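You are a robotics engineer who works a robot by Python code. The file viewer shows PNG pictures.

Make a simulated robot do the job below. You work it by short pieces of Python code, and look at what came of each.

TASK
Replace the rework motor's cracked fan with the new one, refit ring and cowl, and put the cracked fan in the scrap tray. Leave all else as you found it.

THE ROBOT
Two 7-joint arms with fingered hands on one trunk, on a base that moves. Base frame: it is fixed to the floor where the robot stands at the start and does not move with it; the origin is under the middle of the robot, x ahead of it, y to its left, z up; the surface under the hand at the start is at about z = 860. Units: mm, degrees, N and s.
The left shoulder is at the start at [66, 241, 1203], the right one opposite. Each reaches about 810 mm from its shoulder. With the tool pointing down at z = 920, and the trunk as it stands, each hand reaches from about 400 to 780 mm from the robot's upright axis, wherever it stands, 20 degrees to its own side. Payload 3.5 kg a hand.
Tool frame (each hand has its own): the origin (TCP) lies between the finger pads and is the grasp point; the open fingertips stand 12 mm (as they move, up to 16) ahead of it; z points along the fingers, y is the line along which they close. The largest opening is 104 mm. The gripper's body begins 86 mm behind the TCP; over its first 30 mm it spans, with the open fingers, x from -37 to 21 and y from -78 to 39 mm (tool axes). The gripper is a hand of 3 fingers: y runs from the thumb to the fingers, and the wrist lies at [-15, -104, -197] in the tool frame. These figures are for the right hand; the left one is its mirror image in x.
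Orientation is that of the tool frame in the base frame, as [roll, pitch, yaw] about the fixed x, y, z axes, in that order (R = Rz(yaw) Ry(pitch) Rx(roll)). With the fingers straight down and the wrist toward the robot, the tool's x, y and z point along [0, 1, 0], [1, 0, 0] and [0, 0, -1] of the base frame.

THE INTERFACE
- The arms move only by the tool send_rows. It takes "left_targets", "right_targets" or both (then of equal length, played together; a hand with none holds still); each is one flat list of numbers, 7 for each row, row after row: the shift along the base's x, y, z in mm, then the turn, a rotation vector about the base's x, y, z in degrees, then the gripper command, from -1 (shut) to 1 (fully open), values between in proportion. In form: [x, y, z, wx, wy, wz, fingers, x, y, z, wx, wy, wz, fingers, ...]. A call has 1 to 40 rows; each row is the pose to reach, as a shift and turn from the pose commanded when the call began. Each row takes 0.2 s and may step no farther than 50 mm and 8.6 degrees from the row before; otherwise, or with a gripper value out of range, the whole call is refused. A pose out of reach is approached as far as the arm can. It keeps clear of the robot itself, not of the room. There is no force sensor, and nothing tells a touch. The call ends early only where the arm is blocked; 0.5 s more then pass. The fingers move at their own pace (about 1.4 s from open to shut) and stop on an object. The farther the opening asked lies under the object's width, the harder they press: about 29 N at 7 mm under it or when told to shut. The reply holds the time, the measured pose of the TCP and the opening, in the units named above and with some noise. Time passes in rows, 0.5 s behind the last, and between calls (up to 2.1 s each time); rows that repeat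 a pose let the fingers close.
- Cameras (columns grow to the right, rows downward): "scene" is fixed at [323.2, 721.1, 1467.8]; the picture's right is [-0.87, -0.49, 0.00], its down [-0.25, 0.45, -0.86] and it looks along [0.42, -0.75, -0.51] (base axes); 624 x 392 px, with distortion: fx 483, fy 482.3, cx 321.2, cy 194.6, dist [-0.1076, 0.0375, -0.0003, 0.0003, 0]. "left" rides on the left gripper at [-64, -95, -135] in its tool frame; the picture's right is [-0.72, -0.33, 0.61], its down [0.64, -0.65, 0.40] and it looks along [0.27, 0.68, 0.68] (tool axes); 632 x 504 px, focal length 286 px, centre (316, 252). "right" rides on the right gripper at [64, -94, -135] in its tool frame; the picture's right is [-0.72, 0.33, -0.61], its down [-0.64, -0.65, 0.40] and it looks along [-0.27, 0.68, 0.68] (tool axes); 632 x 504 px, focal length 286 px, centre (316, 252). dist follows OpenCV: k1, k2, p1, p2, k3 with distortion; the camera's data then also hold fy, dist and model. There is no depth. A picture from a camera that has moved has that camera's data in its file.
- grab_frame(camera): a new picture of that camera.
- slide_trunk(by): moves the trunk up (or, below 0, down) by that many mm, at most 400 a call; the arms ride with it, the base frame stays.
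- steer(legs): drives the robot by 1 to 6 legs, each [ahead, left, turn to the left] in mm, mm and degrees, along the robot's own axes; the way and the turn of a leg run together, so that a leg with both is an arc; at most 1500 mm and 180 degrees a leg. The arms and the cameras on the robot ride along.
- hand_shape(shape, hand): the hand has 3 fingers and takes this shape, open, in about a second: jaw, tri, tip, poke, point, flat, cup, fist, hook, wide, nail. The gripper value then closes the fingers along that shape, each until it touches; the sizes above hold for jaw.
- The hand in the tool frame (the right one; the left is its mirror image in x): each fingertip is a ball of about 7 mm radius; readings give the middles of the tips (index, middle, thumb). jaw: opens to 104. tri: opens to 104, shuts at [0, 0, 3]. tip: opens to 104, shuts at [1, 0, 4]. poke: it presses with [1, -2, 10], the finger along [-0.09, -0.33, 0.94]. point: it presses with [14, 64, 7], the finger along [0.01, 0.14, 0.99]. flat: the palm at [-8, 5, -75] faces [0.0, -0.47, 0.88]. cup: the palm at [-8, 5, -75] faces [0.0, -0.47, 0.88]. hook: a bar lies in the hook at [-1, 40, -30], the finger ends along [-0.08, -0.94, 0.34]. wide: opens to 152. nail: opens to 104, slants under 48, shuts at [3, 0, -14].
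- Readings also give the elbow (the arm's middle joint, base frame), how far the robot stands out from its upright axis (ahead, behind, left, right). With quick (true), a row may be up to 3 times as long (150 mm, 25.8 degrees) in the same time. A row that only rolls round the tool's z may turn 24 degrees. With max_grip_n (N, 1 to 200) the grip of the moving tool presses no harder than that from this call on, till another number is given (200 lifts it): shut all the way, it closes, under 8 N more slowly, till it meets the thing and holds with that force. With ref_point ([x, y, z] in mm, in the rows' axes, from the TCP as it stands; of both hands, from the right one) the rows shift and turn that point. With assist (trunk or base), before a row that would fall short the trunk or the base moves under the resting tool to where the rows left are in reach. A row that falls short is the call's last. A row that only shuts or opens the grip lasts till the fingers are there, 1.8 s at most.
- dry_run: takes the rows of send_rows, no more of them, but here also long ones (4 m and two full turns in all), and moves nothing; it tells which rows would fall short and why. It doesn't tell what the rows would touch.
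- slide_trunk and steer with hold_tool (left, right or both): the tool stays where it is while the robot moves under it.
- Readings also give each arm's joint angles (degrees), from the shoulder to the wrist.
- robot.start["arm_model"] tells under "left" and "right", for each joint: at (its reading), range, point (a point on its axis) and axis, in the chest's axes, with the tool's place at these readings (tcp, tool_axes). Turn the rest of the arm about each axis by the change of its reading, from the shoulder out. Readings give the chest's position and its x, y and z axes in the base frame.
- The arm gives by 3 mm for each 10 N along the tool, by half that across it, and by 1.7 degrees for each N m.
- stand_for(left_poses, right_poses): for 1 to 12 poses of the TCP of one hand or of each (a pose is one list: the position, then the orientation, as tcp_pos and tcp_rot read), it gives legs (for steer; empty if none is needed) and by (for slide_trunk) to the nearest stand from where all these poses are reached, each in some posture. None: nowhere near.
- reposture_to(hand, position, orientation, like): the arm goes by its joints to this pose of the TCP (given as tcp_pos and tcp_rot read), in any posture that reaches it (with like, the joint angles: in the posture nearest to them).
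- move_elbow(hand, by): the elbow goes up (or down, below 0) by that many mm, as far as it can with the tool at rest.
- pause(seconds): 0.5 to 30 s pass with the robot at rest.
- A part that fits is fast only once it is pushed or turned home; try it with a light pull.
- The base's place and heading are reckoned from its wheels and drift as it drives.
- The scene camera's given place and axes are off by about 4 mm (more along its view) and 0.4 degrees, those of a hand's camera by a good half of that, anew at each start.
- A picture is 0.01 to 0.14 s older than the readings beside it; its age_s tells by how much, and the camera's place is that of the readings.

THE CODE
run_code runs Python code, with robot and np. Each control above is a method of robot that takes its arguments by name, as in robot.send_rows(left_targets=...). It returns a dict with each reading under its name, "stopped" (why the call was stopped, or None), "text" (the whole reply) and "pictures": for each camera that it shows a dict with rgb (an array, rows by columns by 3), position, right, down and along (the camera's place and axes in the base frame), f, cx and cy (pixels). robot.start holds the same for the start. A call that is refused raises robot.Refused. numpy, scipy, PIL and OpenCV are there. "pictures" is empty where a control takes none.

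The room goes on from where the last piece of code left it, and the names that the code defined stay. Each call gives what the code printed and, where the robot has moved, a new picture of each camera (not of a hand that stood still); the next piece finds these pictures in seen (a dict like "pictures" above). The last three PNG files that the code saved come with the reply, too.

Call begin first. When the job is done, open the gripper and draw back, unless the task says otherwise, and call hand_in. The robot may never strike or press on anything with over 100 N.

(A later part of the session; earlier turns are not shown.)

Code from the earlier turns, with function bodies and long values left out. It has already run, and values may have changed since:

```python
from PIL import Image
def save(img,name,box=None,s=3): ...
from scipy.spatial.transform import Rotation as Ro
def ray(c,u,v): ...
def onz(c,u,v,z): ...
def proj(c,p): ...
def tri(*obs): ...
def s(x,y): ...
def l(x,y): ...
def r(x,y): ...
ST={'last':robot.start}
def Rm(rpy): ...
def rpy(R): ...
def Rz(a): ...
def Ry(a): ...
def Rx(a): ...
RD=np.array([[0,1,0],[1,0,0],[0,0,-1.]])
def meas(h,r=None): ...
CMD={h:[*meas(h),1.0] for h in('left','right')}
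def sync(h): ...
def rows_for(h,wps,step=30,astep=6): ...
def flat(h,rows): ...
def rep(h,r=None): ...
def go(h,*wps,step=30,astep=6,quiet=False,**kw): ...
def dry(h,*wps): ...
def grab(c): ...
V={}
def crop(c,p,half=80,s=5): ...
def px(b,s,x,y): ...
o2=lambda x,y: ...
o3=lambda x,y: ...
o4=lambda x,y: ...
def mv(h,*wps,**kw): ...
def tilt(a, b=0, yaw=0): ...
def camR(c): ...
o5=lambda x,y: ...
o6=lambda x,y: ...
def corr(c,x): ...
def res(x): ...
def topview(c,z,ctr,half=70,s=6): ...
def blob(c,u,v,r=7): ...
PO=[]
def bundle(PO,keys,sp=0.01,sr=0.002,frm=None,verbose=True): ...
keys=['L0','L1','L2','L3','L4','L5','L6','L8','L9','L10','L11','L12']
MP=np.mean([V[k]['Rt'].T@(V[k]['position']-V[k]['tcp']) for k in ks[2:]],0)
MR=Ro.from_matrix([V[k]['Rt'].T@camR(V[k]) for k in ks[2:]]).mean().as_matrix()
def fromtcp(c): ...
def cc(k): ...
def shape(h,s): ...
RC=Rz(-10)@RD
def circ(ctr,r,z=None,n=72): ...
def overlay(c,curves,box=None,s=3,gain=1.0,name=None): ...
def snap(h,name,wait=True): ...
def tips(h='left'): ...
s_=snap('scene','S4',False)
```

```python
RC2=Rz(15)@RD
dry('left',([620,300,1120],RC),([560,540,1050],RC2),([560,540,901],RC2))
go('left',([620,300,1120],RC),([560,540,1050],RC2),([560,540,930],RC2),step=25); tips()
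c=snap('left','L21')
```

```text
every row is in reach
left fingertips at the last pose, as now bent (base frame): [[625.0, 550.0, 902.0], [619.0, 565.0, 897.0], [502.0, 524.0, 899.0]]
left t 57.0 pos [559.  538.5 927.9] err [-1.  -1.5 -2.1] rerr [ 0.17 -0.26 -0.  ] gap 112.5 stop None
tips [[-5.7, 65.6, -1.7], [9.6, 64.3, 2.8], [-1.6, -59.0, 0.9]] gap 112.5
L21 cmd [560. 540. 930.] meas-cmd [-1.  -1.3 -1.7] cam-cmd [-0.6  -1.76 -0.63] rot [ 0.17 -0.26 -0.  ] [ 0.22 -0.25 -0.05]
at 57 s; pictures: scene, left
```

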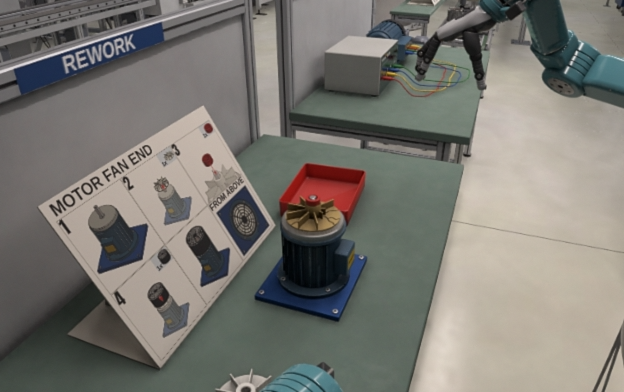

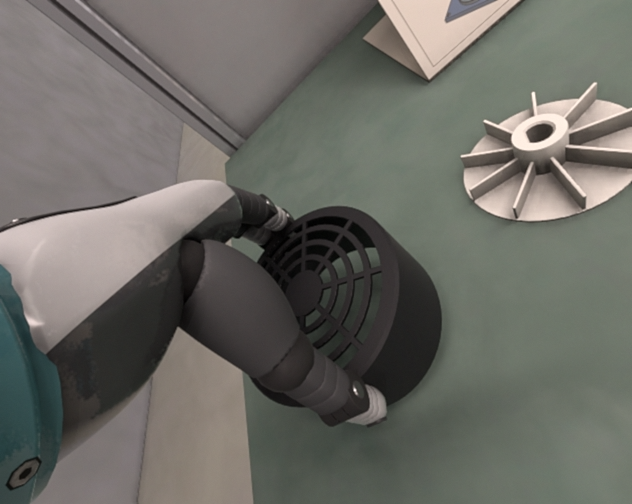

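```python
go('left',([560,540,908],RC2),step=8)
for z in (905,903,901,899,897):
    go('left',([560,540,z],RC2),step=2)
    if meas('left')[0][2]-z>1.5: break
snap('left','L22'); tips()
```

```text
left t 58.4 pos [561.  538.6 906.3] err [ 1.  -1.4 -1.7] rerr [ 0.15 -0.17 -0.  ] gap 112.6 stop None
left t 59.0 pos [560.6 538.8 905.8] err [ 0.6 -1.2  0.8] rerr [ 0.17 -0.26 -0.  ] gap 112.6 stop None
left t 59.3 pos [560.6 538.8 905.6] err [ 0.6 -1.2  2.6] rerr [ 0.15 -0.17 -0.  ] gap 112.6 stop None
L22 cmd [560. 540. 903.] meas-cmd [ 0.6 -1.3  2.6] cam-cmd [ 0.81 -0.93  3.3 ] rot [ 0.15 -0.17 -0.  ] [ 0.06 -0.23  0.11]
tips [[-5.7, 65.6, -1.7], [10.8, 63.4, 2.8], [-0.1, -60.1, 1.0]] gap 112.6
at 60 s; pictures: scene, left
```

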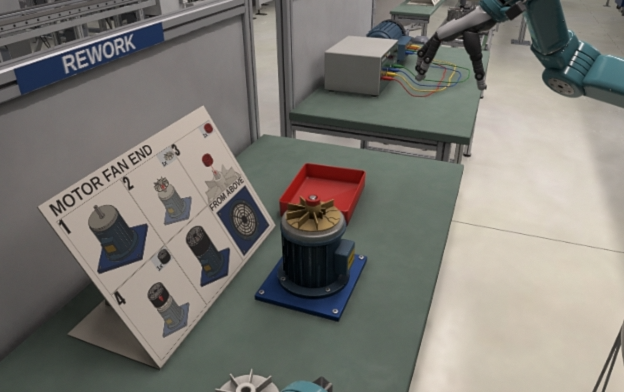

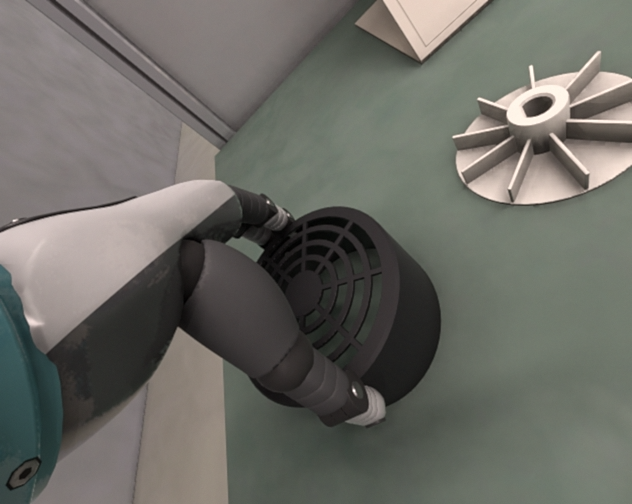

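```python
go('left',([560,540,905.5],RC2))
go('left',(None,None,0.6),(None,None,1.0),(None,None,1.0)); tips()
snap('left','L23')
go('left',([560,540,970],RC2),step=15)
snap('left','L24')
Image.fromarray(V['L24']['rgb']).save('a.png')
go('left',([560,450,1110],RD))
shape('left','jaw')
go('left',([670,140,1110],RD),([678,125,1080],RD))
c=snap('left','L25')
im,b=crop(c,[680,106,1020],100,5); im.save('b.png'); print(b)
```

```text
left t 60.3 pos [560.3 539.3 905.7] err [ 0.3 -0.7  0.2] rerr [ 0.15 -0.17 -0.  ] gap 112.6 stop None
left t 62.2 pos [559.5 540.2 906.6] err [-0.5  0.2  1.1] rerr [ 0.17 -0.26 -0.  ] gap 151.3 stop None
tips [[-5.3, 81.7, -14.0], [10.2, 83.2, -13.4], [0.7, -84.6, -14.9]] gap 151.3
L23 cmd [560.  540.  905.5] meas-cmd [-0.4  0.2  1. ] cam-cmd [ 1.6  -0.23  0.99] rot [ 0.17 -0.26 -0.  ] [ 0.08 -0.27  0.  ]
left t 64.1 pos [560.6 537.8 969.1] err [ 0.6 -2.2 -0.9] rerr [ 0.17 -0.26 -0.  ] gap 151.4 stop None
L24 cmd [560. 540. 970.] meas-cmd [ 0.7 -2.1 -1. ] cam-cmd [ 0.33 -1.73 -0.33] rot [ 0.17 -0.26 -0.  ] [ 0.06 -0.27  0.03]
left t 66.3 pos [ 557.1  448.9 1109. ] err [-2.9 -1.1 -1. ] rerr [ 0.1 -0.2  0.1] gap 151.4 stop None
[[-5.7, 59.6, 2.9], [11.6, 61.4, 2.6], [-0.8, -59.2, 1.7]] 98.3 None
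left t 70.4 pos [ 678.8  124.9 1081.1] err [ 0.8 -0.1  1.1] rerr [ 0.1 -0.2  0.1] gap 98.4 stop None
L25 cmd [ 678.  125. 1080.] meas-cmd [ 0.7 -0.4  1.1] cam-cmd [ 1.09 -0.38  1.2 ] rot [ 0.  -0.2  0.1] [ 0.17 -0.17  0.12]
(293, 213)
at 71 s; pictures: scene, left, a.png, b.png
```

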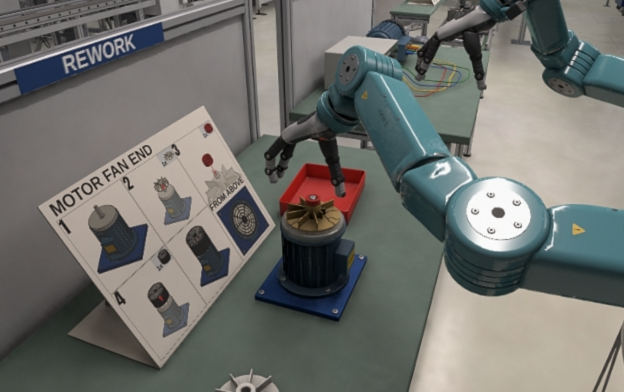

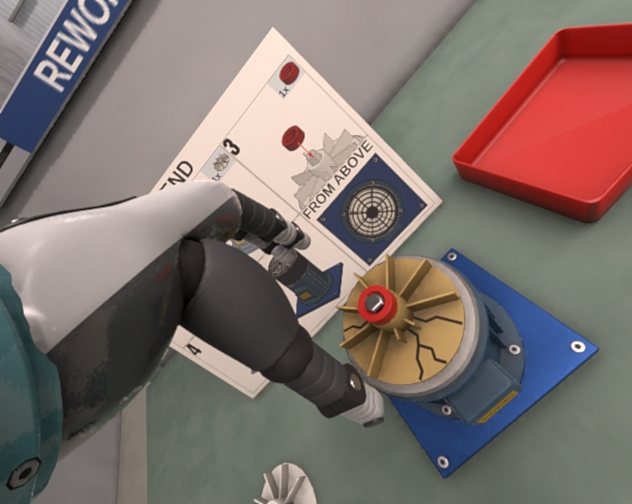

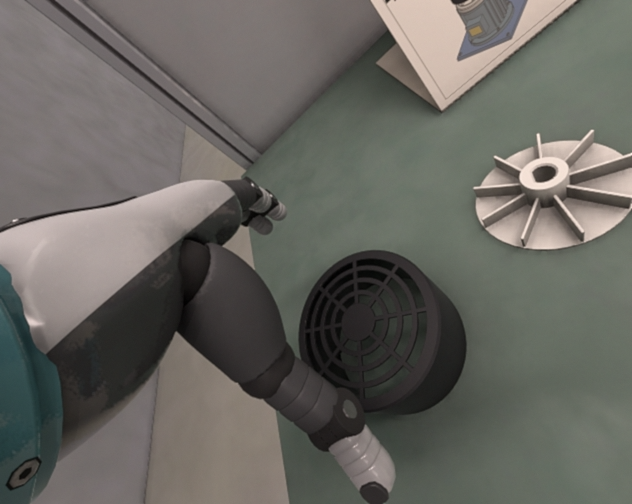

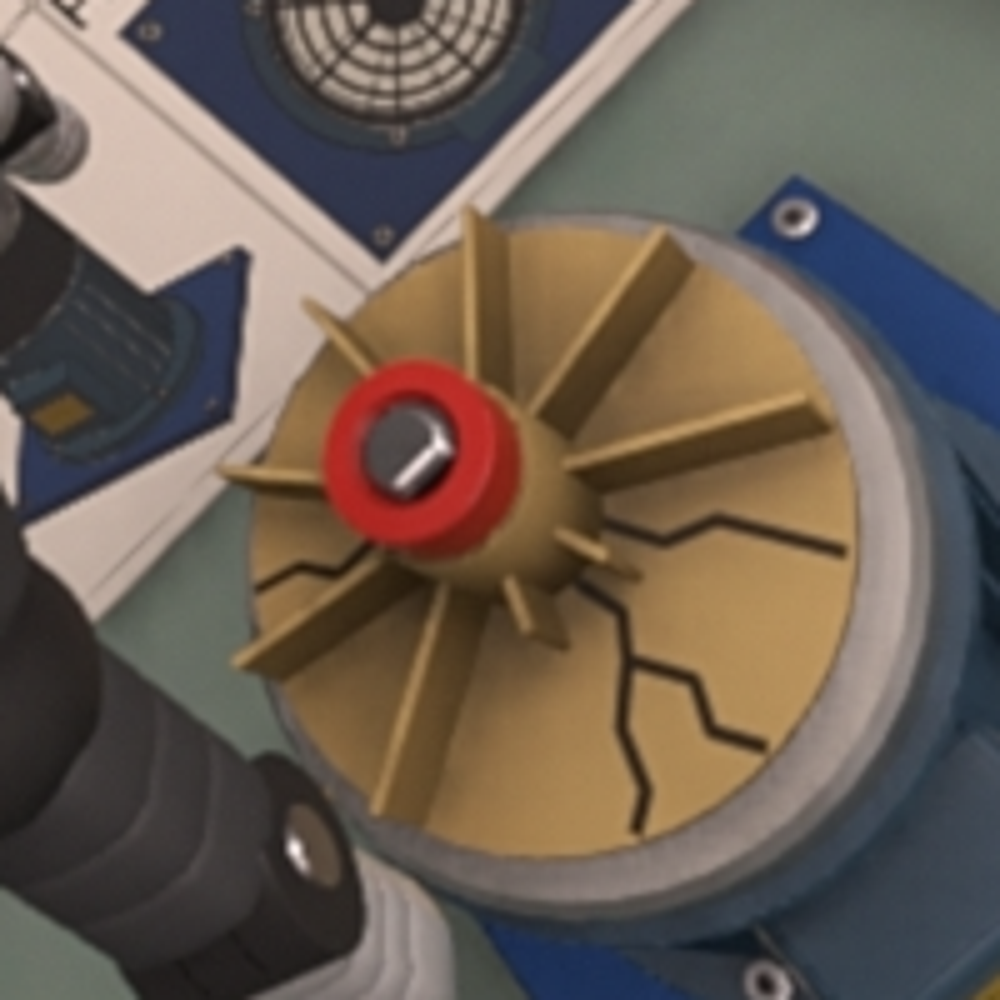

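```python
CMD['left'][1]=Ro.from_rotvec([0.12,-0.22,0.05],degrees=True).as_matrix()@CMD['left'][1]; CMD['left'][0]=CMD['left'][0]+[0,-0.7,0]
poses={'L26':([680,115,1075],tilt(0,0,-55)),'L27':([670,120,1075],tilt(30,0,-20)),'L28':([675,125,1080],tilt(0,-22,-5)),'L29':([675,120,1075],tilt(-5,10,30))}
for k,(p,R) in poses.items():
    go('left',(p,R)); c=snap('left',k); print(ST['last']['left_joint angles'])
W=Image.new('RGB',(1400,1400))
for i,k in enumerate(poses):
    im,b=crop(V[k],[680,106,1025],70,5); print(k,b); W.paste(im,((i%2)*700,(i//2)*700))
W.save('a.png')
```

```text
left t 73.4 pos [ 678.8  114.1 1074.8] err [-1.2 -0.9 -0.2] rerr [ 0.14 -0.03 -0.4 ] gap 98.4 stop None
L26 cmd [ 680.  115. 1075.] meas-cmd [-1.1 -0.7 -0.1] cam-cmd [ 1.22 -0.24 -1.22] rot [ 0.14 -0.02 -0.3 ] [ 0.2  -0.06 -0.11]
[94.6, 10.0, -53.7, 34.1, 79.4, -76.7, -36.1]
left t 76.0 pos [ 669.1  119.6 1073.3] err [-0.9 -0.4 -1.7] rerr [ 0.22  0.03 -0.1 ] gap 98.4 stop None
L27 cmd [ 670.  120. 1075.] meas-cmd [-1.  -0.2 -2. ] cam-cmd [-0.51 -1.54 -0.69] rot [ 0.13  0.06 -0.2 ] [ 0.14 -0.   -0.12]
[70.0, 32.7, -52.4, 95.4, 32.5, -54.2, 35.2]
left t 78.4 pos [ 673.6  123.4 1078.5] err [-1.4 -1.6 -1.5] rerr [ 0.02  0.18 -0.17] gap 98.4 stop None
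L28 cmd [ 675.  125. 1080.] meas-cmd [-1.3 -1.4 -1.6] cam-cmd [-0.78 -2.04 -0.8 ] rot [ 0.01  0.09 -0.24] [-0.08  0.13 -0.09]
[81.9, 22.2, -46.9, 66.9, 59.4, -74.2, 34.1]
left t 81.0 pos [ 674.1  121.4 1074.5] err [-0.9  1.4 -0.5] rerr [-0.09 -0.05 -0.  ] gap 98.4 stop None
L29 cmd [ 675.  120. 1075.] meas-cmd [-0.6  1.1 -0.9] cam-cmd [0.83 0.68 0.23] rot [-0.09 -0.05 -0.1 ] [ 0.01 -0.1  -0.1 ]
[100.9, -6.3, -69.6, 26.9, 41.0, -93.2, 54.6]
L26 (298, 242)
L27 (313, 263)
L28 (291, 253)
L29 (320, 234)
at 82 s; pictures: scene, left, a.png
```

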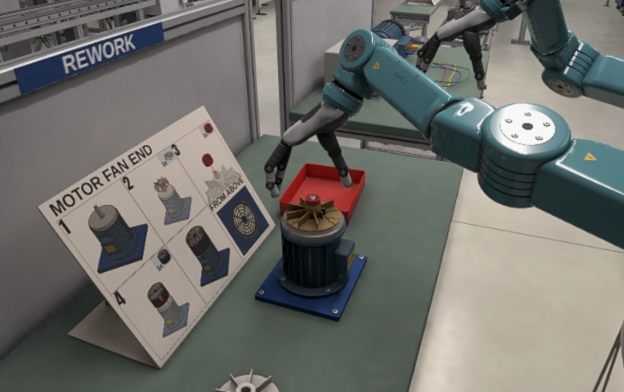

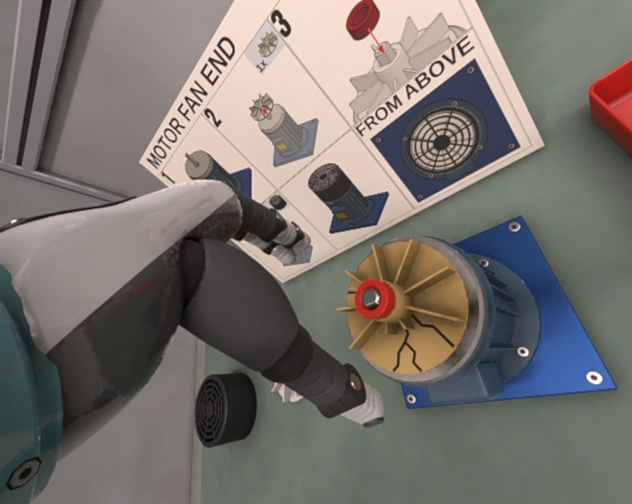

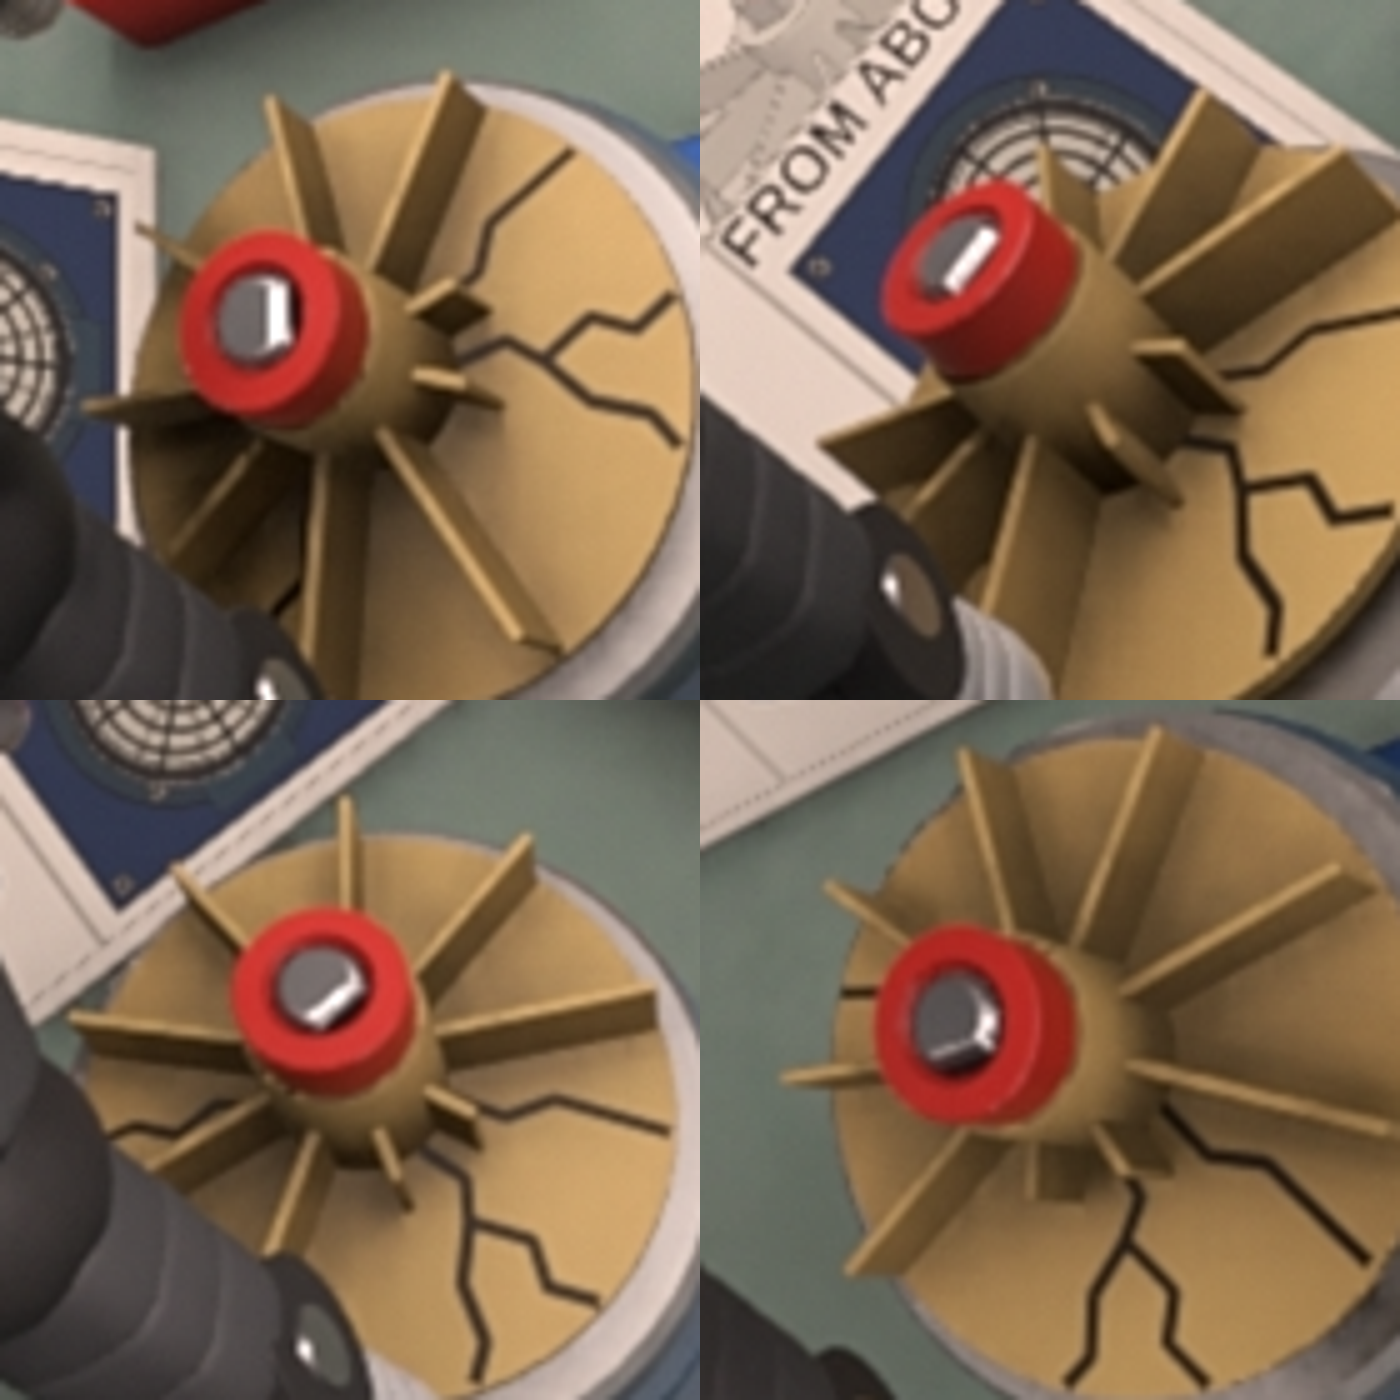

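```python
D={'L25':((293,213),(0,0),dict(ring=(408,452),a=(468,208),b=(665,232),c=(806,396),d=(378,812),e=(236,663),f=(222,471),g=(307,302),fork=(628,661),e1=(845,551),e2=(766,747),e3=(637,832))),
'L26':((298,242),(0,0),dict(ring=(259,323),a=(141,229),b=(270,97),c=(446,73),d=(521,637),g=(86,406),fork=(546,359),e1=(572,150),e2=(673,294),e3=(680,446))),
'L27':((313,263),(700,0),dict(ring=(958,258),c=(1340,150),b=(1201,92),a=(1045,150),f=(822,441),fork=(1244,488),e2=(1391,510),e3=(1271,656))),
'L28':((291,253),(0,700),dict(ring=(322,991),c=(653,990),b=(528,837),a=(345,798),g=(176,867),f=(75,1016),fork=(472,1221),e1=(669,1131),e2=(598,1302),e3=(477,1380))),
'L29':((320,234),(700,700),dict(ring=(958,1026),c=(1386,1130),b=(1338,868),a=(1157,729),g=(963,750),f=(828,885),e=(783,1079),d=(851,1271),fork=(1129,1244),e1=(1368,1261),e2=(1204,1383),e3=(1071,1384)))}
for k,(b,o,d) in D.items():
    for n,(x,y) in d.items(): PO.append(('o_'+n,k,*px(b,5,x-o[0],y-o[1])))
x,X=bundle(PO,keys,0.7,0.1,verbose=False)
X['fr']=np.array([763,38,876.5])
for k in ['L13','L14','L15','L16','L25','L26','L27','L28','L29']:
    for n in('nr','nl','fl','fr','f1','f2'):
        u,v=proj(cc(k),X[n])[0]
        if not(12<u<620 and 12<v<492): continue
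        a=blob(V[k],u,v,8)
        if a and np.hypot(a[0]-u,a[1]-v)<3.5: PO.append((n,k,*a)); print(k,n,np.array(a)-[u,v],end='; ')
def fromcmd(c):
    c=dict(c); c['position']=c['cmd']+c['Rc']@MP; c['right'],c['down'],c['along']=(c['Rc']@MR).T; return c
k2=['L26','L27','L28','L29']
print()
for frm in(None,fromtcp,fromcmd): bundle(PO,k2,frm=frm)
allk=keys+['L13','L14','L15','L16','L25']+k2
x,X=bundle(PO,allk,0.7,0.08); print(X)
```

```text
L13 fl [2.02 1.53]; L13 fr [ 1.64 -1.83]; L13 f1 [ 0.14 -2.31]; L13 f2 [ 1.23 -1.67]; L14 nr [-1.69 -1.82]; L14 nl [-1.06 -2.01]; L14 fr [ 1.91 -0.74]; L14 f1 [-1.12 -2.05]; L14 f2 [ 0.46 -0.42]; L15 fr [ 1.08 -0.8 ]; L15 f1 [-0.68 -0.44]; L15 f2 [-0.23  1.59]; L16 fr [ 0.88 -0.46]; L16 f1 [-0.72 -0.47]; L16 f2 [-1.36  0.45]; L25 nl [-1.09 -0.13]; L25 fr [1.28 0.87]; L25 f1 [-1.13 -0.48]; L25 f2 [-1.09  0.  ]; L26 nr [-2.75  0.83]; L26 fl [-1.3 -0.2]; L26 f2 [-3.05 -0.27]; L27 fl [3.05 0.63]; L28 nr [ 0.1  -0.84]; L28 f1 [ 0.17 -0.8 ]; L28 f2 [ 0.8  -0.32]; L29 nl [-1.52 -1.78]; L29 fr [-0.03 -0.02]; L29 f1 [-1.96 -2.82]; 
cost 190.32687513829444 rms px 0.6334884337087321 cal [ -3.61  -5.97 -40.88   0.83   0.75   1.48] sd [1.3  1.78 8.38 0.12 0.24 0.21]
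cost 120.08611755610234 rms px 0.5311288947518833 cal [  1.78  -2.52 -17.02   0.09   0.23   0.63] sd [0.86 1.19 5.48 0.1  0.18 0.14]
cost 75.62120425338108 rms px 0.4204421249729791 cal [ 0.17 -0.94  0.87 -0.41  0.79  0.  ] sd [0.73 0.58 1.96 0.1  0.19 0.12]
cost 134.26009796286388 rms px 0.2707330095811227 cal [ 0.66 -0.28 -0.45 -0.04  0.34  0.13] sd [0.73 0.61 0.84 0.1  0.1  0.07]
{'L0': array([-0.91, -0.06,  0.21,  0.01, -0.11,  0.  ]), 'L1': array([ 0.2 , -0.42,  0.23, -0.  ,  0.03, -0.03]), 'L2': array([-0.02,  1.23, -0.32, -0.03,  0.04,  0.07]), 'L3': array([ 0.39,  0.47,  0.96, -0.02,  0.03,  0.03]), 'L4': array([-0.12,  0.18, -0.61, -0.02,  0.02,  0.01]), 'L5': array([ 0.13, -0.14, -0.94,  0.02, -0.02, -0.03]), 'L6': array([-0.19, -0.43,  0.78, -0.02, -0.04, -0.01]), 'L8': array([-0.62, -0.42,  0.29, -0.01, -0.06, -0.04]), 'L9': array([ 1.21, -0.02,  1.11,  0.1 , -0.06, -0.04]), 'L10': array([-0.22,  0.43, -0.19, -0.07,  0.01,  0.  ]), 'L11': array([-0.14, -0.04,  0.09,  0.01, -0.01,  0.01]), 'L12': array([-0.28, -0.86, -0.51,  0.  ,  0.04, -0.09]), 'L13': array([-0.58,  0.49, -0.29,  0.01, -0.01,  0.24]), 'L14': array([-0.13,  0.3 , -0.77, -0.  ,  0.  ,  0.02]), 'L15': array([ 0.58, -0.2 ,  1.18,  0.04,  0.03,  0.02]), 'L16': array([ 0.6 , -0.2 ,  0.43,  0.01,  0.02, -0.04]), 'L25': array([ 0.44, -0.13, -0.24,  0.06,  0.  , -0.09]), 'L26': array([ 0.45, -0.89, -1.08, -0.03,  0.11, -0.04]), 'L27': array([-0.58,  0.32,  0.39,  0.04, -0.11,  0.09]), 'L28': array([-0.57, -0.31, -0.34, -0.02, -0.  ,  0.03]), 'L29': array([ 0.59,  0.84, -0.19, -0.08,  0.13,  0.01])}
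{'cowl': array([ 681.19,  105.39, 1052.04]), 'f1': array([644.97,  55.67, 888.08]), 'f2': array([631.27, 140.99, 886.58]), 'fan0': array([672.1 , 401.45, 881.36]), 'fan1': array([653.17, 427.24, 880.91]), 'fan2': array([621.72, 434.65, 881.15]), 'fan3': array([593.49, 420.45, 879.98]), 'fan4': array([580.75, 391.18, 880.29]), 'fan5': array([589.68, 360.45, 880.25]), 'fan6': array([616.76, 342.53, 880.16]), 'fan7': array([648.  , 346.4 , 881.27]), 'fan8': array([670.06, 369.52, 881.43]), 'fanh': array([627.36, 388.06, 891.07]), 'fl': array([737.79, 195.44, 875.79]), 'fr': array([759.89,  36.05, 880.35]), 'nl': array([599.28, 172.98, 877.11]), 'nr': array([624.61,  15.08, 877.43]), 'o_a': array([ 721.38,   81.42, 1023.13]), 'o_b': array([ 696.09,   61.05, 1023.94]), 'o_c': array([ 664.26,   61.52, 1023.41]), 'o_d': array([ 651.61,  141.75, 1022.95]), 'o_e': array([ 681.58,  151.88, 1024.44]), 'o_e1': array([ 649.95,   70.78, 1010.26]), 'o_e2': array([ 635.59,   94.2 , 1010.04]), 'o_e3': array([ 635.47,  114.79, 1009.49]), 'o_f': array([ 711.5 ,  140.32, 1023.73]), 'o_fork': array([ 653.8 ,  102.76, 1010.11]), 'o_g': array([ 727.2 ,  112.6 , 1023.69]), 'o_ring': array([ 680.82,  105.46, 1044.43])}
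at 82 s; pictures: none, as the robot has not moved
```

```python
CALL=x.copy()
def cm(k):
    c=V[k] if isinstance(k,str) else k
    return corr(fromcmd(c),CALL)
ims=[topview(cc(k),1044.4,(680.8,105.5),20,8) for k in('L25','L26','L28','L29')]
ims2=[topview(cc(k),891.1,(627.4,388.1),20,8) for k in('L2','L3','L4','L6')]
W=np.vstack([np.hstack(ims),np.hstack(ims2)]); Image.fromarray(W).save('a.png')
RG=Rz(-10)@RD
go('left',([680,106,1085],RG))
shape('left','tri')
for g in (1,0,-0.3,-0.5,-0.6):
    go('left',(None,None,g),quiet=True); ST['last']=robot.pause(seconds=0.5); print(g); tips()
```

```text
left t 83.4 pos [ 679.4  106.5 1083.1] err [-0.6  0.5 -1.9] rerr [ 0.23  0.16 -0.3 ] gap 98.4 stop None
[[-9.3, 57.9, 3.0], [9.5, 59.3, 4.5], [-0.8, -59.5, 2.2]] 96.3 None
1
tips [[-9.3, 57.9, 3.0], [9.5, 59.3, 4.5], [-0.8, -59.5, 2.2]] gap 96.3
0
tips [[-7.9, 32.3, 3.3], [8.7, 33.5, 3.5], [-0.2, -34.2, 3.5]] gap 51.2
-0.3
tips [[-7.1, 24.9, 4.5], [9.3, 24.8, 3.6], [-0.4, -26.0, 3.7]] gap 35.6
-0.5
tips [[-7.6, 20.3, 4.3], [9.6, 20.4, 3.6], [0.6, -21.7, 3.3]] gap 25.1
-0.6
tips [[-8.9, 17.0, 4.3], [9.1, 17.1, 4.2], [0.2, -18.3, 3.2]] gap 20.1
at 92 s; pictures: scene, left, a.png
```

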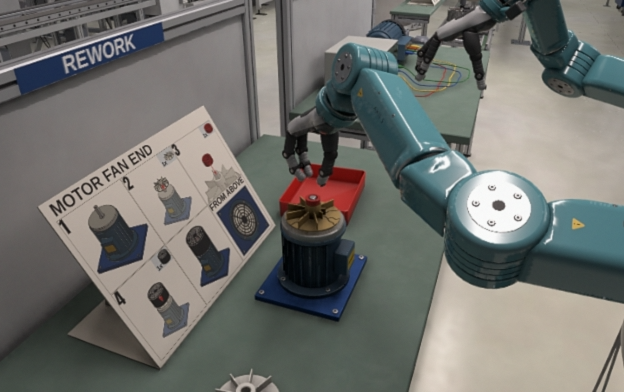

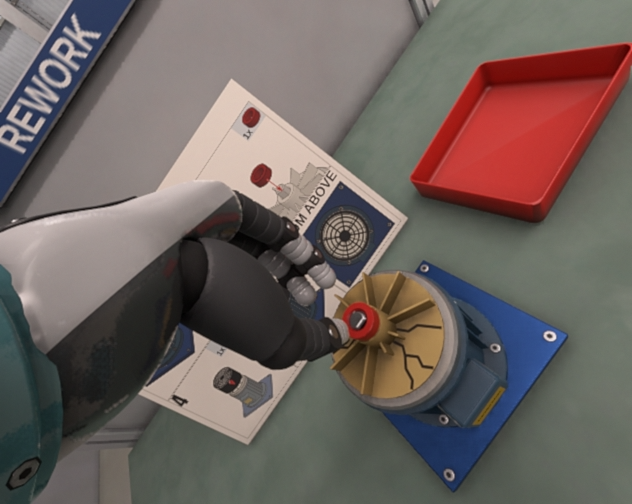

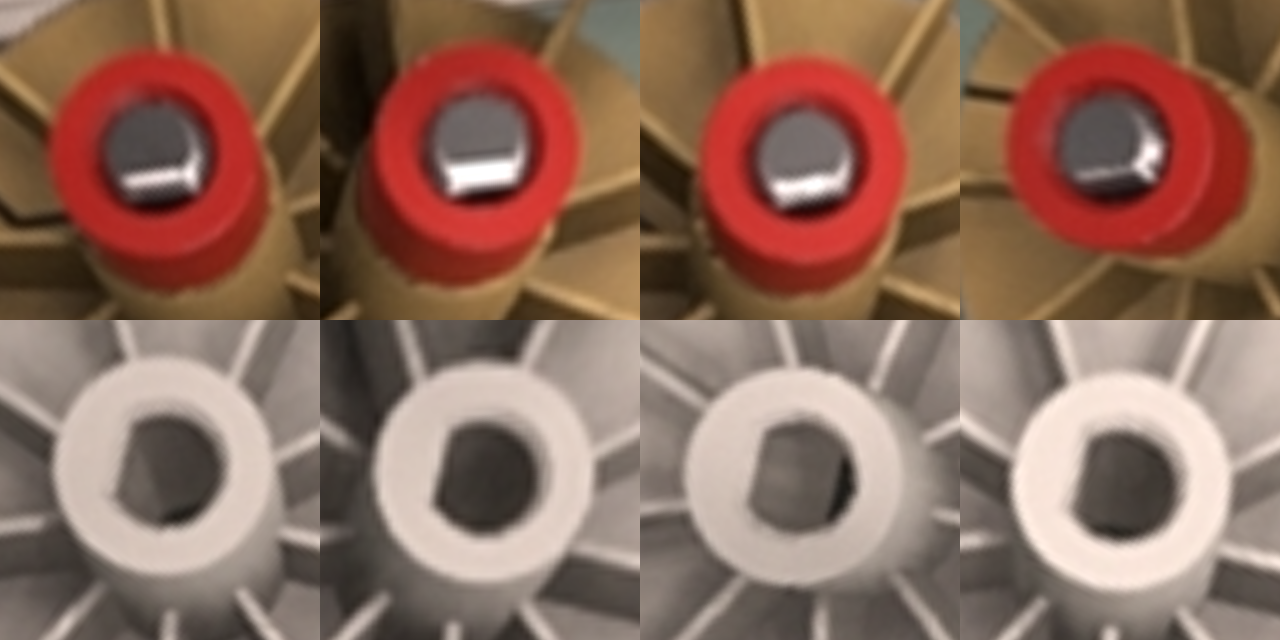

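```python
OFFS=[]
_snap=snap
def snap(h,name,wait=True):
    c=_snap(h,name,wait); return c
AX=np.array([680.9,105.5])
go('left',(None,None,-0.2),([*(AX+[0,0.3]),1060],RG)); snap('left','L30')
go('left',([*(AX+[0,0.3]),1043.5],RG),step=5); snap('left','L31'); tips()
c=cm('L31')
overlay(c,[circ([*AX,1044.4],13),circ([*AX,1034],13.6)],(270,220,400,350),7,1.2,'a.png');
```

```text
left t 93.8 pos [ 679.5  106.9 1058.4] err [-1.4  1.1 -1.6] rerr [ 0.23  0.16 -0.1 ] gap 41.1 stop None
L30 cmd [ 680.9  105.8 1060. ] meas-cmd [-1.5  1.1 -1.2] cam-cmd [-0.   -0.02  0.29] rot [ 0.13  0.18 -0.1 ] [ 0.17  0.15 -0.15]
left t 95.4 pos [ 679.9  105.5 1041.4] err [-1.  -0.3 -2.1] rerr [ 0.13  0.18 -0.2 ] gap 41.1 stop None
L31 cmd [ 680.9  105.8 1043.5] meas-cmd [-0.8 -0.3 -1.8] cam-cmd [-0.2  -0.66 -0.71] rot [ 0.13  0.18 -0.1 ] [ 0.24  0.18 -0.09]
tips [[-8.5, 27.8, 3.9], [9.3, 28.4, 3.7], [0.8, -28.1, 2.9]] gap 41.1
at 96 s; pictures: scene, left, a.png
```

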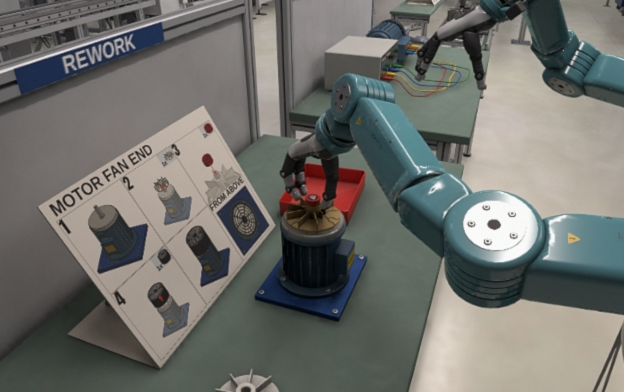

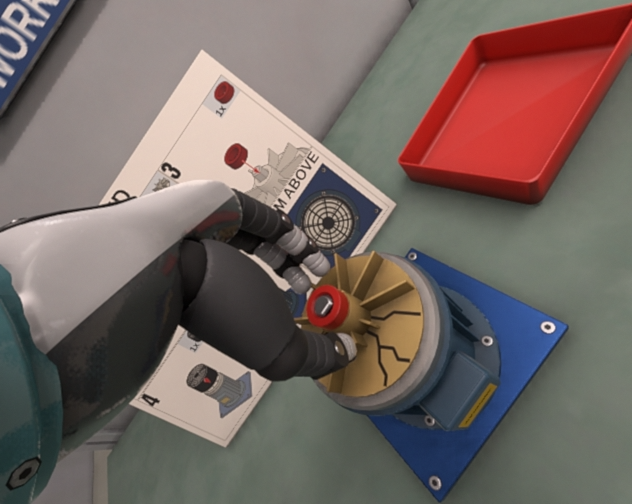

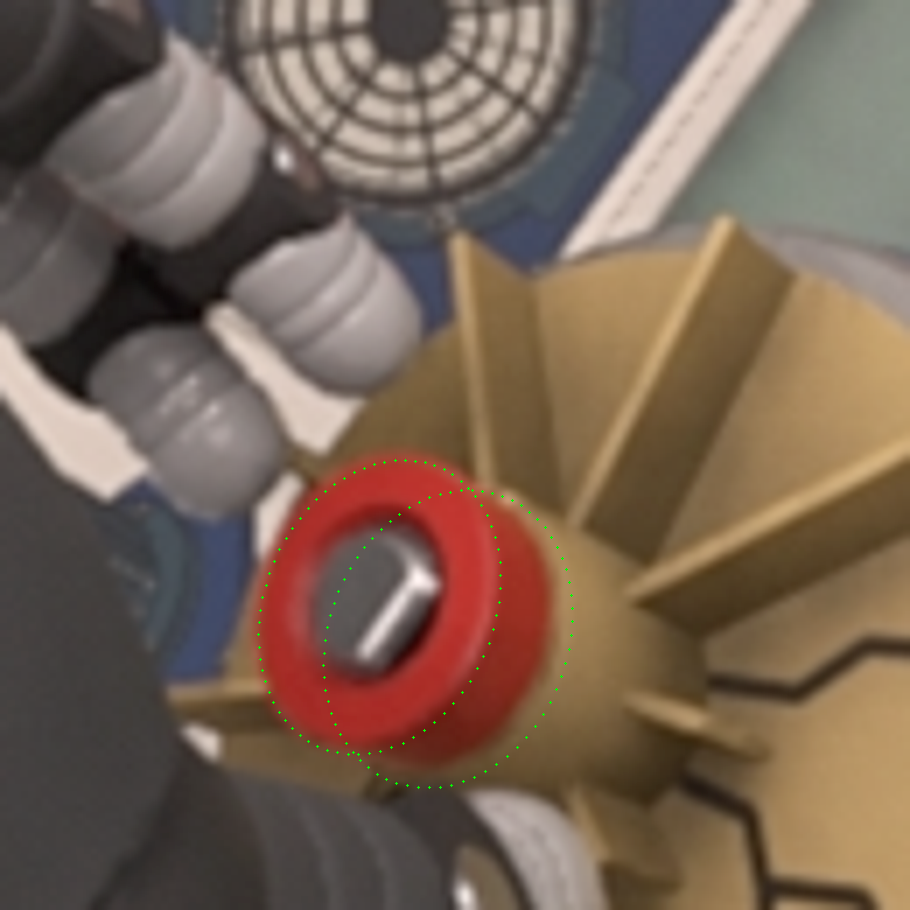

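```python
CMD['left'][0]=CMD['left'][0]+[-0.5,0,-0.8]; CMD['left'][1]=Ro.from_rotvec([0.15,0.15,-0.12],degrees=True).as_matrix()@CMD['left'][1]
go('left',([*AX,1043.7],RG))
go('left',(None,None,-1),(None,None,-1)); ST['last']=robot.pause(seconds=1.0); tips()
snap('left','L32'); tips()
a=overlay(cm('L32'),[circ([*AX,1044.4],13)],(270,230,390,350),5,1.2)
for z in (1046,1048,1050):
    go('left',([*AX,z],RG),step=1.5); tips()
snap('left','L33')
b=overlay(cm('L33'),[circ([*AX,1044.4],13)],(270,230,390,350),5,1.2)
Image.fromarray(np.hstack([a,b])).save('a.png')
```

```text
left t 96.4 pos [ 680.8  104.2 1044.6] err [-0.1 -1.3  0.9] rerr [-0.25 -0.26 -0.1 ] gap 41.1 stop None
left t 98.2 pos [ 679.9  104.5 1044.4] err [-1.  -1.   0.7] rerr [-0.23 -0.16 -0.2 ] gap 15.3 stop None
tips [[-11.0, 13.9, 3.8], [11.1, 12.9, 2.9], [0.0, -17.3, 2.6]] gap 13.9
L32 cmd [ 680.9  105.5 1043.7] meas-cmd [-0.4  1.7  0.8] cam-cmd [-0.24 -0.13  1.58] rot [-0.23 -0.16  0.  ] [-0.13 -0.09 -0.03]
tips [[-11.0, 13.9, 3.8], [11.1, 12.9, 2.9], [0.0, -17.3, 2.6]] gap 13.9
left t 100.4 pos [ 680.3  107.2 1044.8] err [-0.6  1.7 -1.2] rerr [-0.23 -0.16 -0.1 ] gap 13.8 stop None
tips [[-10.4, 14.8, 3.8], [10.5, 12.6, 3.8], [0.0, -17.3, 2.6]] gap 13.8
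left t 101.1 pos [ 680.7  105.5 1048.8] err [-0.2  0.   0.8] rerr [-0.35 -0.24 -0.2 ] gap 13.8 stop None
tips [[-6.1, 15.2, 3.2], [10.2, 12.9, 4.3], [0.0, -17.3, 2.6]] gap 13.8
left t 101.9 pos [ 681.   104.9 1051.2] err [ 0.1 -0.6  1.2] rerr [-0.25 -0.26 -0.1 ] gap 13.8 stop None
tips [[-6.1, 15.2, 3.2], [10.2, 12.9, 4.3], [0.0, -17.3, 2.6]] gap 13.8
L33 cmd [ 680.9  105.5 1050. ] meas-cmd [ 0.1 -0.6  1.2] cam-cmd [-0.21  0.17  1.24] rot [-0.23 -0.16 -0.1 ] [-0.19 -0.15 -0.12]
at 102 s; pictures: scene, left, a.png
```

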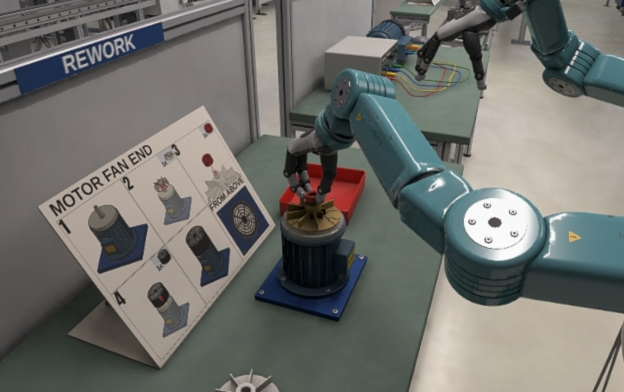

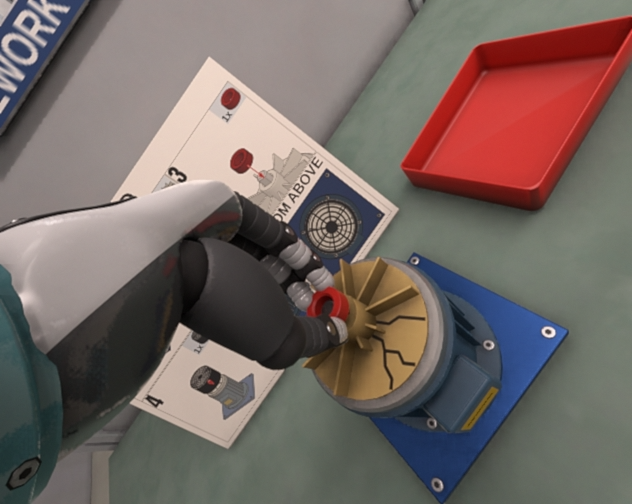

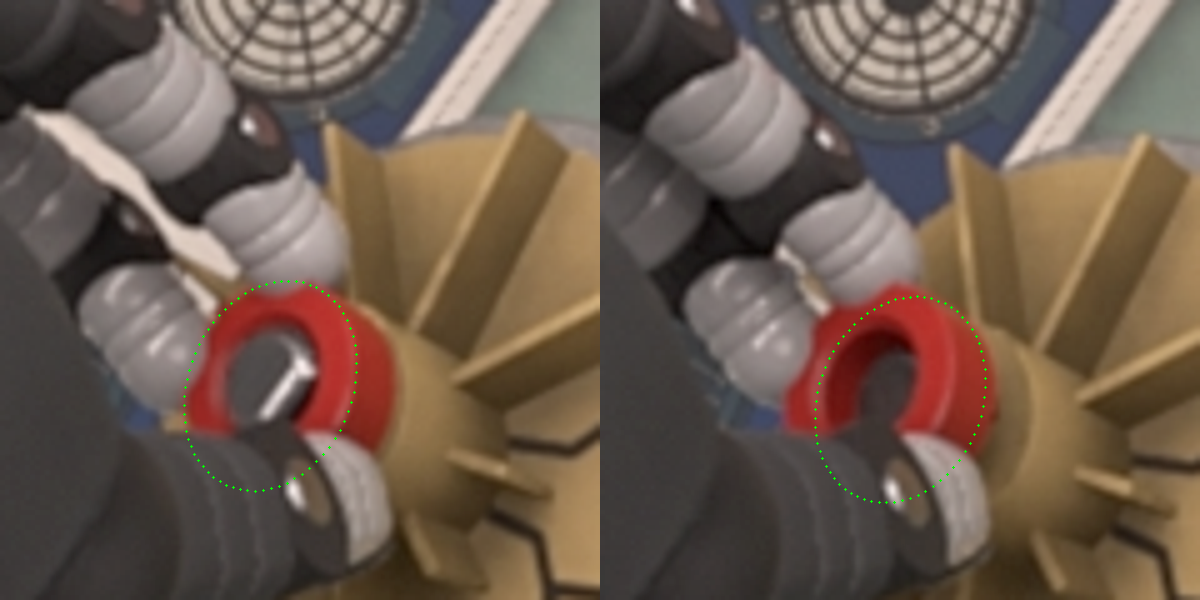

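```python
go('left',(None,None,-1),(None,None,-1),max_grip_n=12); ST['last']=robot.pause(seconds=1.0); tips()
snap('left','L34')
a=overlay(cm('L34'),[circ([*AX,1044.4],13)],(270,230,390,350),5,1.2)
go('left',([*AX,1058],RG),step=1.5); tips()
go('left',([*AX,1070],RG),step=4); tips()
snap('left','L35')
b=overlay(cm('L35'),[circ([*AX,1044.4],7),circ([*AX,1070.7],13)],(270,230,390,350),5,1.2)
Image.fromarray(np.hstack([a,b])).save('a.png')
```

```text
left t 103.3 pos [ 681.1  105.  1051.1] err [ 0.2 -0.5  1.1] rerr [-0.23 -0.16 -0.1 ] gap 16.3 stop None
tips [[-8.2, 14.8, 4.2], [9.5, 14.1, 3.7], [1.1, -19.2, 2.6]] gap 16.5
L34 cmd [ 680.9  105.5 1050. ] meas-cmd [ 0.2 -0.4  1.1] cam-cmd [-0.13  0.39  1.14] rot [-0.23 -0.16 -0.1 ] [-0.18 -0.14 -0.12]
left t 106.4 pos [ 681.9  104.9 1058.3] err [ 1.  -0.6  0.3] rerr [-0.33 -0.14 -0.1 ] gap 16.4 stop None
tips [[-8.2, 14.8, 4.2], [9.5, 14.1, 3.7], [-0.1, -19.2, 3.8]] gap 16.4
left t 107.3 pos [ 681.   106.  1069.7] err [ 0.1  0.5 -0.3] rerr [-0.25 -0.26 -0.1 ] gap 16.4 stop None
tips [[-8.2, 14.8, 4.2], [9.5, 14.1, 3.7], [-0.1, -19.2, 3.8]] gap 16.4
L35 cmd [ 680.9  105.5 1070. ] meas-cmd [ 0.1  0.5 -0.6] cam-cmd [ 0.01 -0.23  0.61] rot [-0.23 -0.16 -0.1 ] [-0.22 -0.15 -0.14]
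at 108 s; pictures: scene, left, a.png
```

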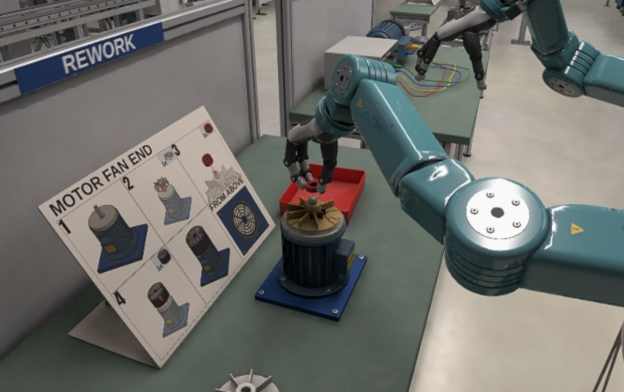

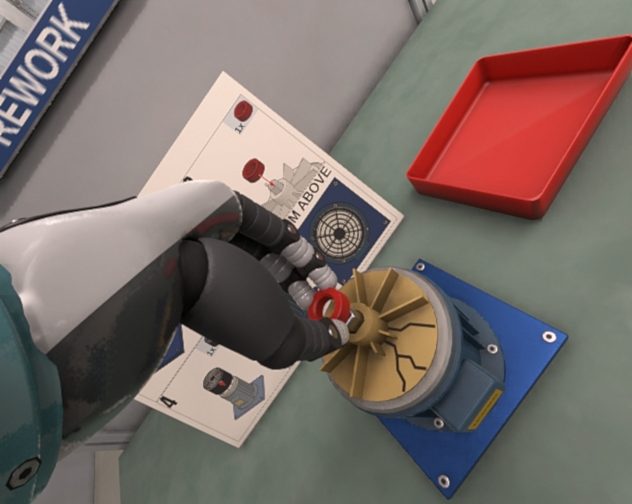

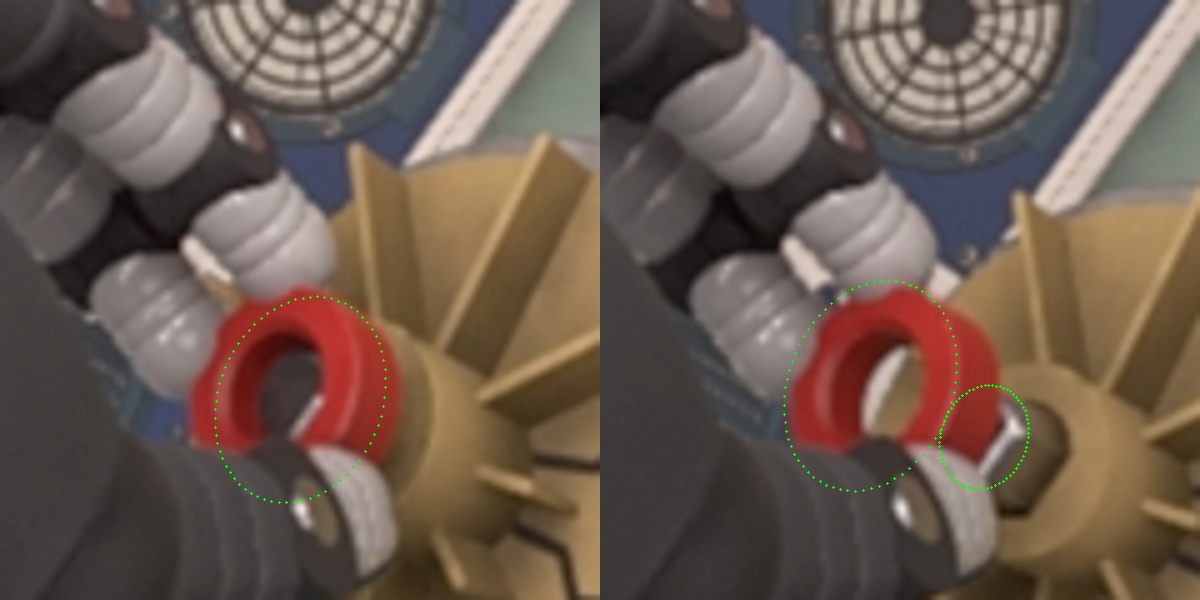

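```python
go('left',([*AX,1085],RG),([600,250,1085],RG),([545,290,1000],RG),([545,290,895],RG),step=25)
go('left',([545,290,882],RG),step=5)
snap('left','L36')
for z in (879,877,875.5,874,872.5,871):
    go('left',([545,290,z],RG),step=2)
    if meas('left')[0][2]-z>2.0: break
snap('left','L37'); tips()
a=overlay(cm('L36'),[],(270,230,390,350),5,1.2)
b=overlay(cm('L37'),[],(270,230,390,350),5,1.2)
Image.fromarray(np.hstack([a,b])).save('a.png')
```

```text
left t 111.9 pos [545.  290.3 895.3] err [0.  0.3 0.3] rerr [-0.33 -0.14 -0.1 ] gap 16.4 stop None
left t 112.9 pos [545.8 289.7 883.5] err [ 0.8 -0.3  1.5] rerr [-0.35 -0.24 -0.1 ] gap 16.4 stop None
L36 cmd [545. 290. 882.] meas-cmd [ 0.6 -0.4  1.5] cam-cmd [ 0.12 -1.41  0.65] rot [-0.23 -0.16 -0.1 ] [-0.19 -0.04 -0.1 ]
left t 114.1 pos [545.9 290.2 880.1] err [0.9 0.2 1.1] rerr [-0.23 -0.16 -0.2 ] gap 16.3 stop None
left t 114.6 pos [545.3 289.5 877.6] err [ 0.3 -0.5  0.6] rerr [-0.33 -0.14 -0.1 ] gap 16.3 stop None
left t 115.2 pos [543.5 288.5 875.5] err [-1.5 -1.5  0. ] rerr [-0.33 -0.14 -0.1 ] gap 16.3 stop None
left t 115.7 pos [544.9 290.2 874. ] err [-0.1  0.2  0. ] rerr [-0.23 -0.16 -0.1 ] gap 16.3 stop None
left t 116.2 pos [544.4 289.2 871.3] err [-0.6 -0.8 -1.2] rerr [-0.23 -0.16 -0.1 ] gap 16.2 stop None
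left t 116.5 pos [544.5 289.2 871.2] err [-0.5 -0.8  0.2] rerr [-0.25 -0.26 -0.1 ] gap 16.2 stop None
L37 cmd [545. 290. 871.] meas-cmd [-0.5 -0.8  0.2] cam-cmd [-0.79 -0.86  1.17] rot [-0.25 -0.26 -0.1 ] [-0.24 -0.13 -0.07]
tips [[-8.2, 14.8, 4.2], [9.5, 14.1, 3.7], [-0.1, -19.2, 3.8]] gap 16.2
at 117 s; pictures: scene, left, a.png
```

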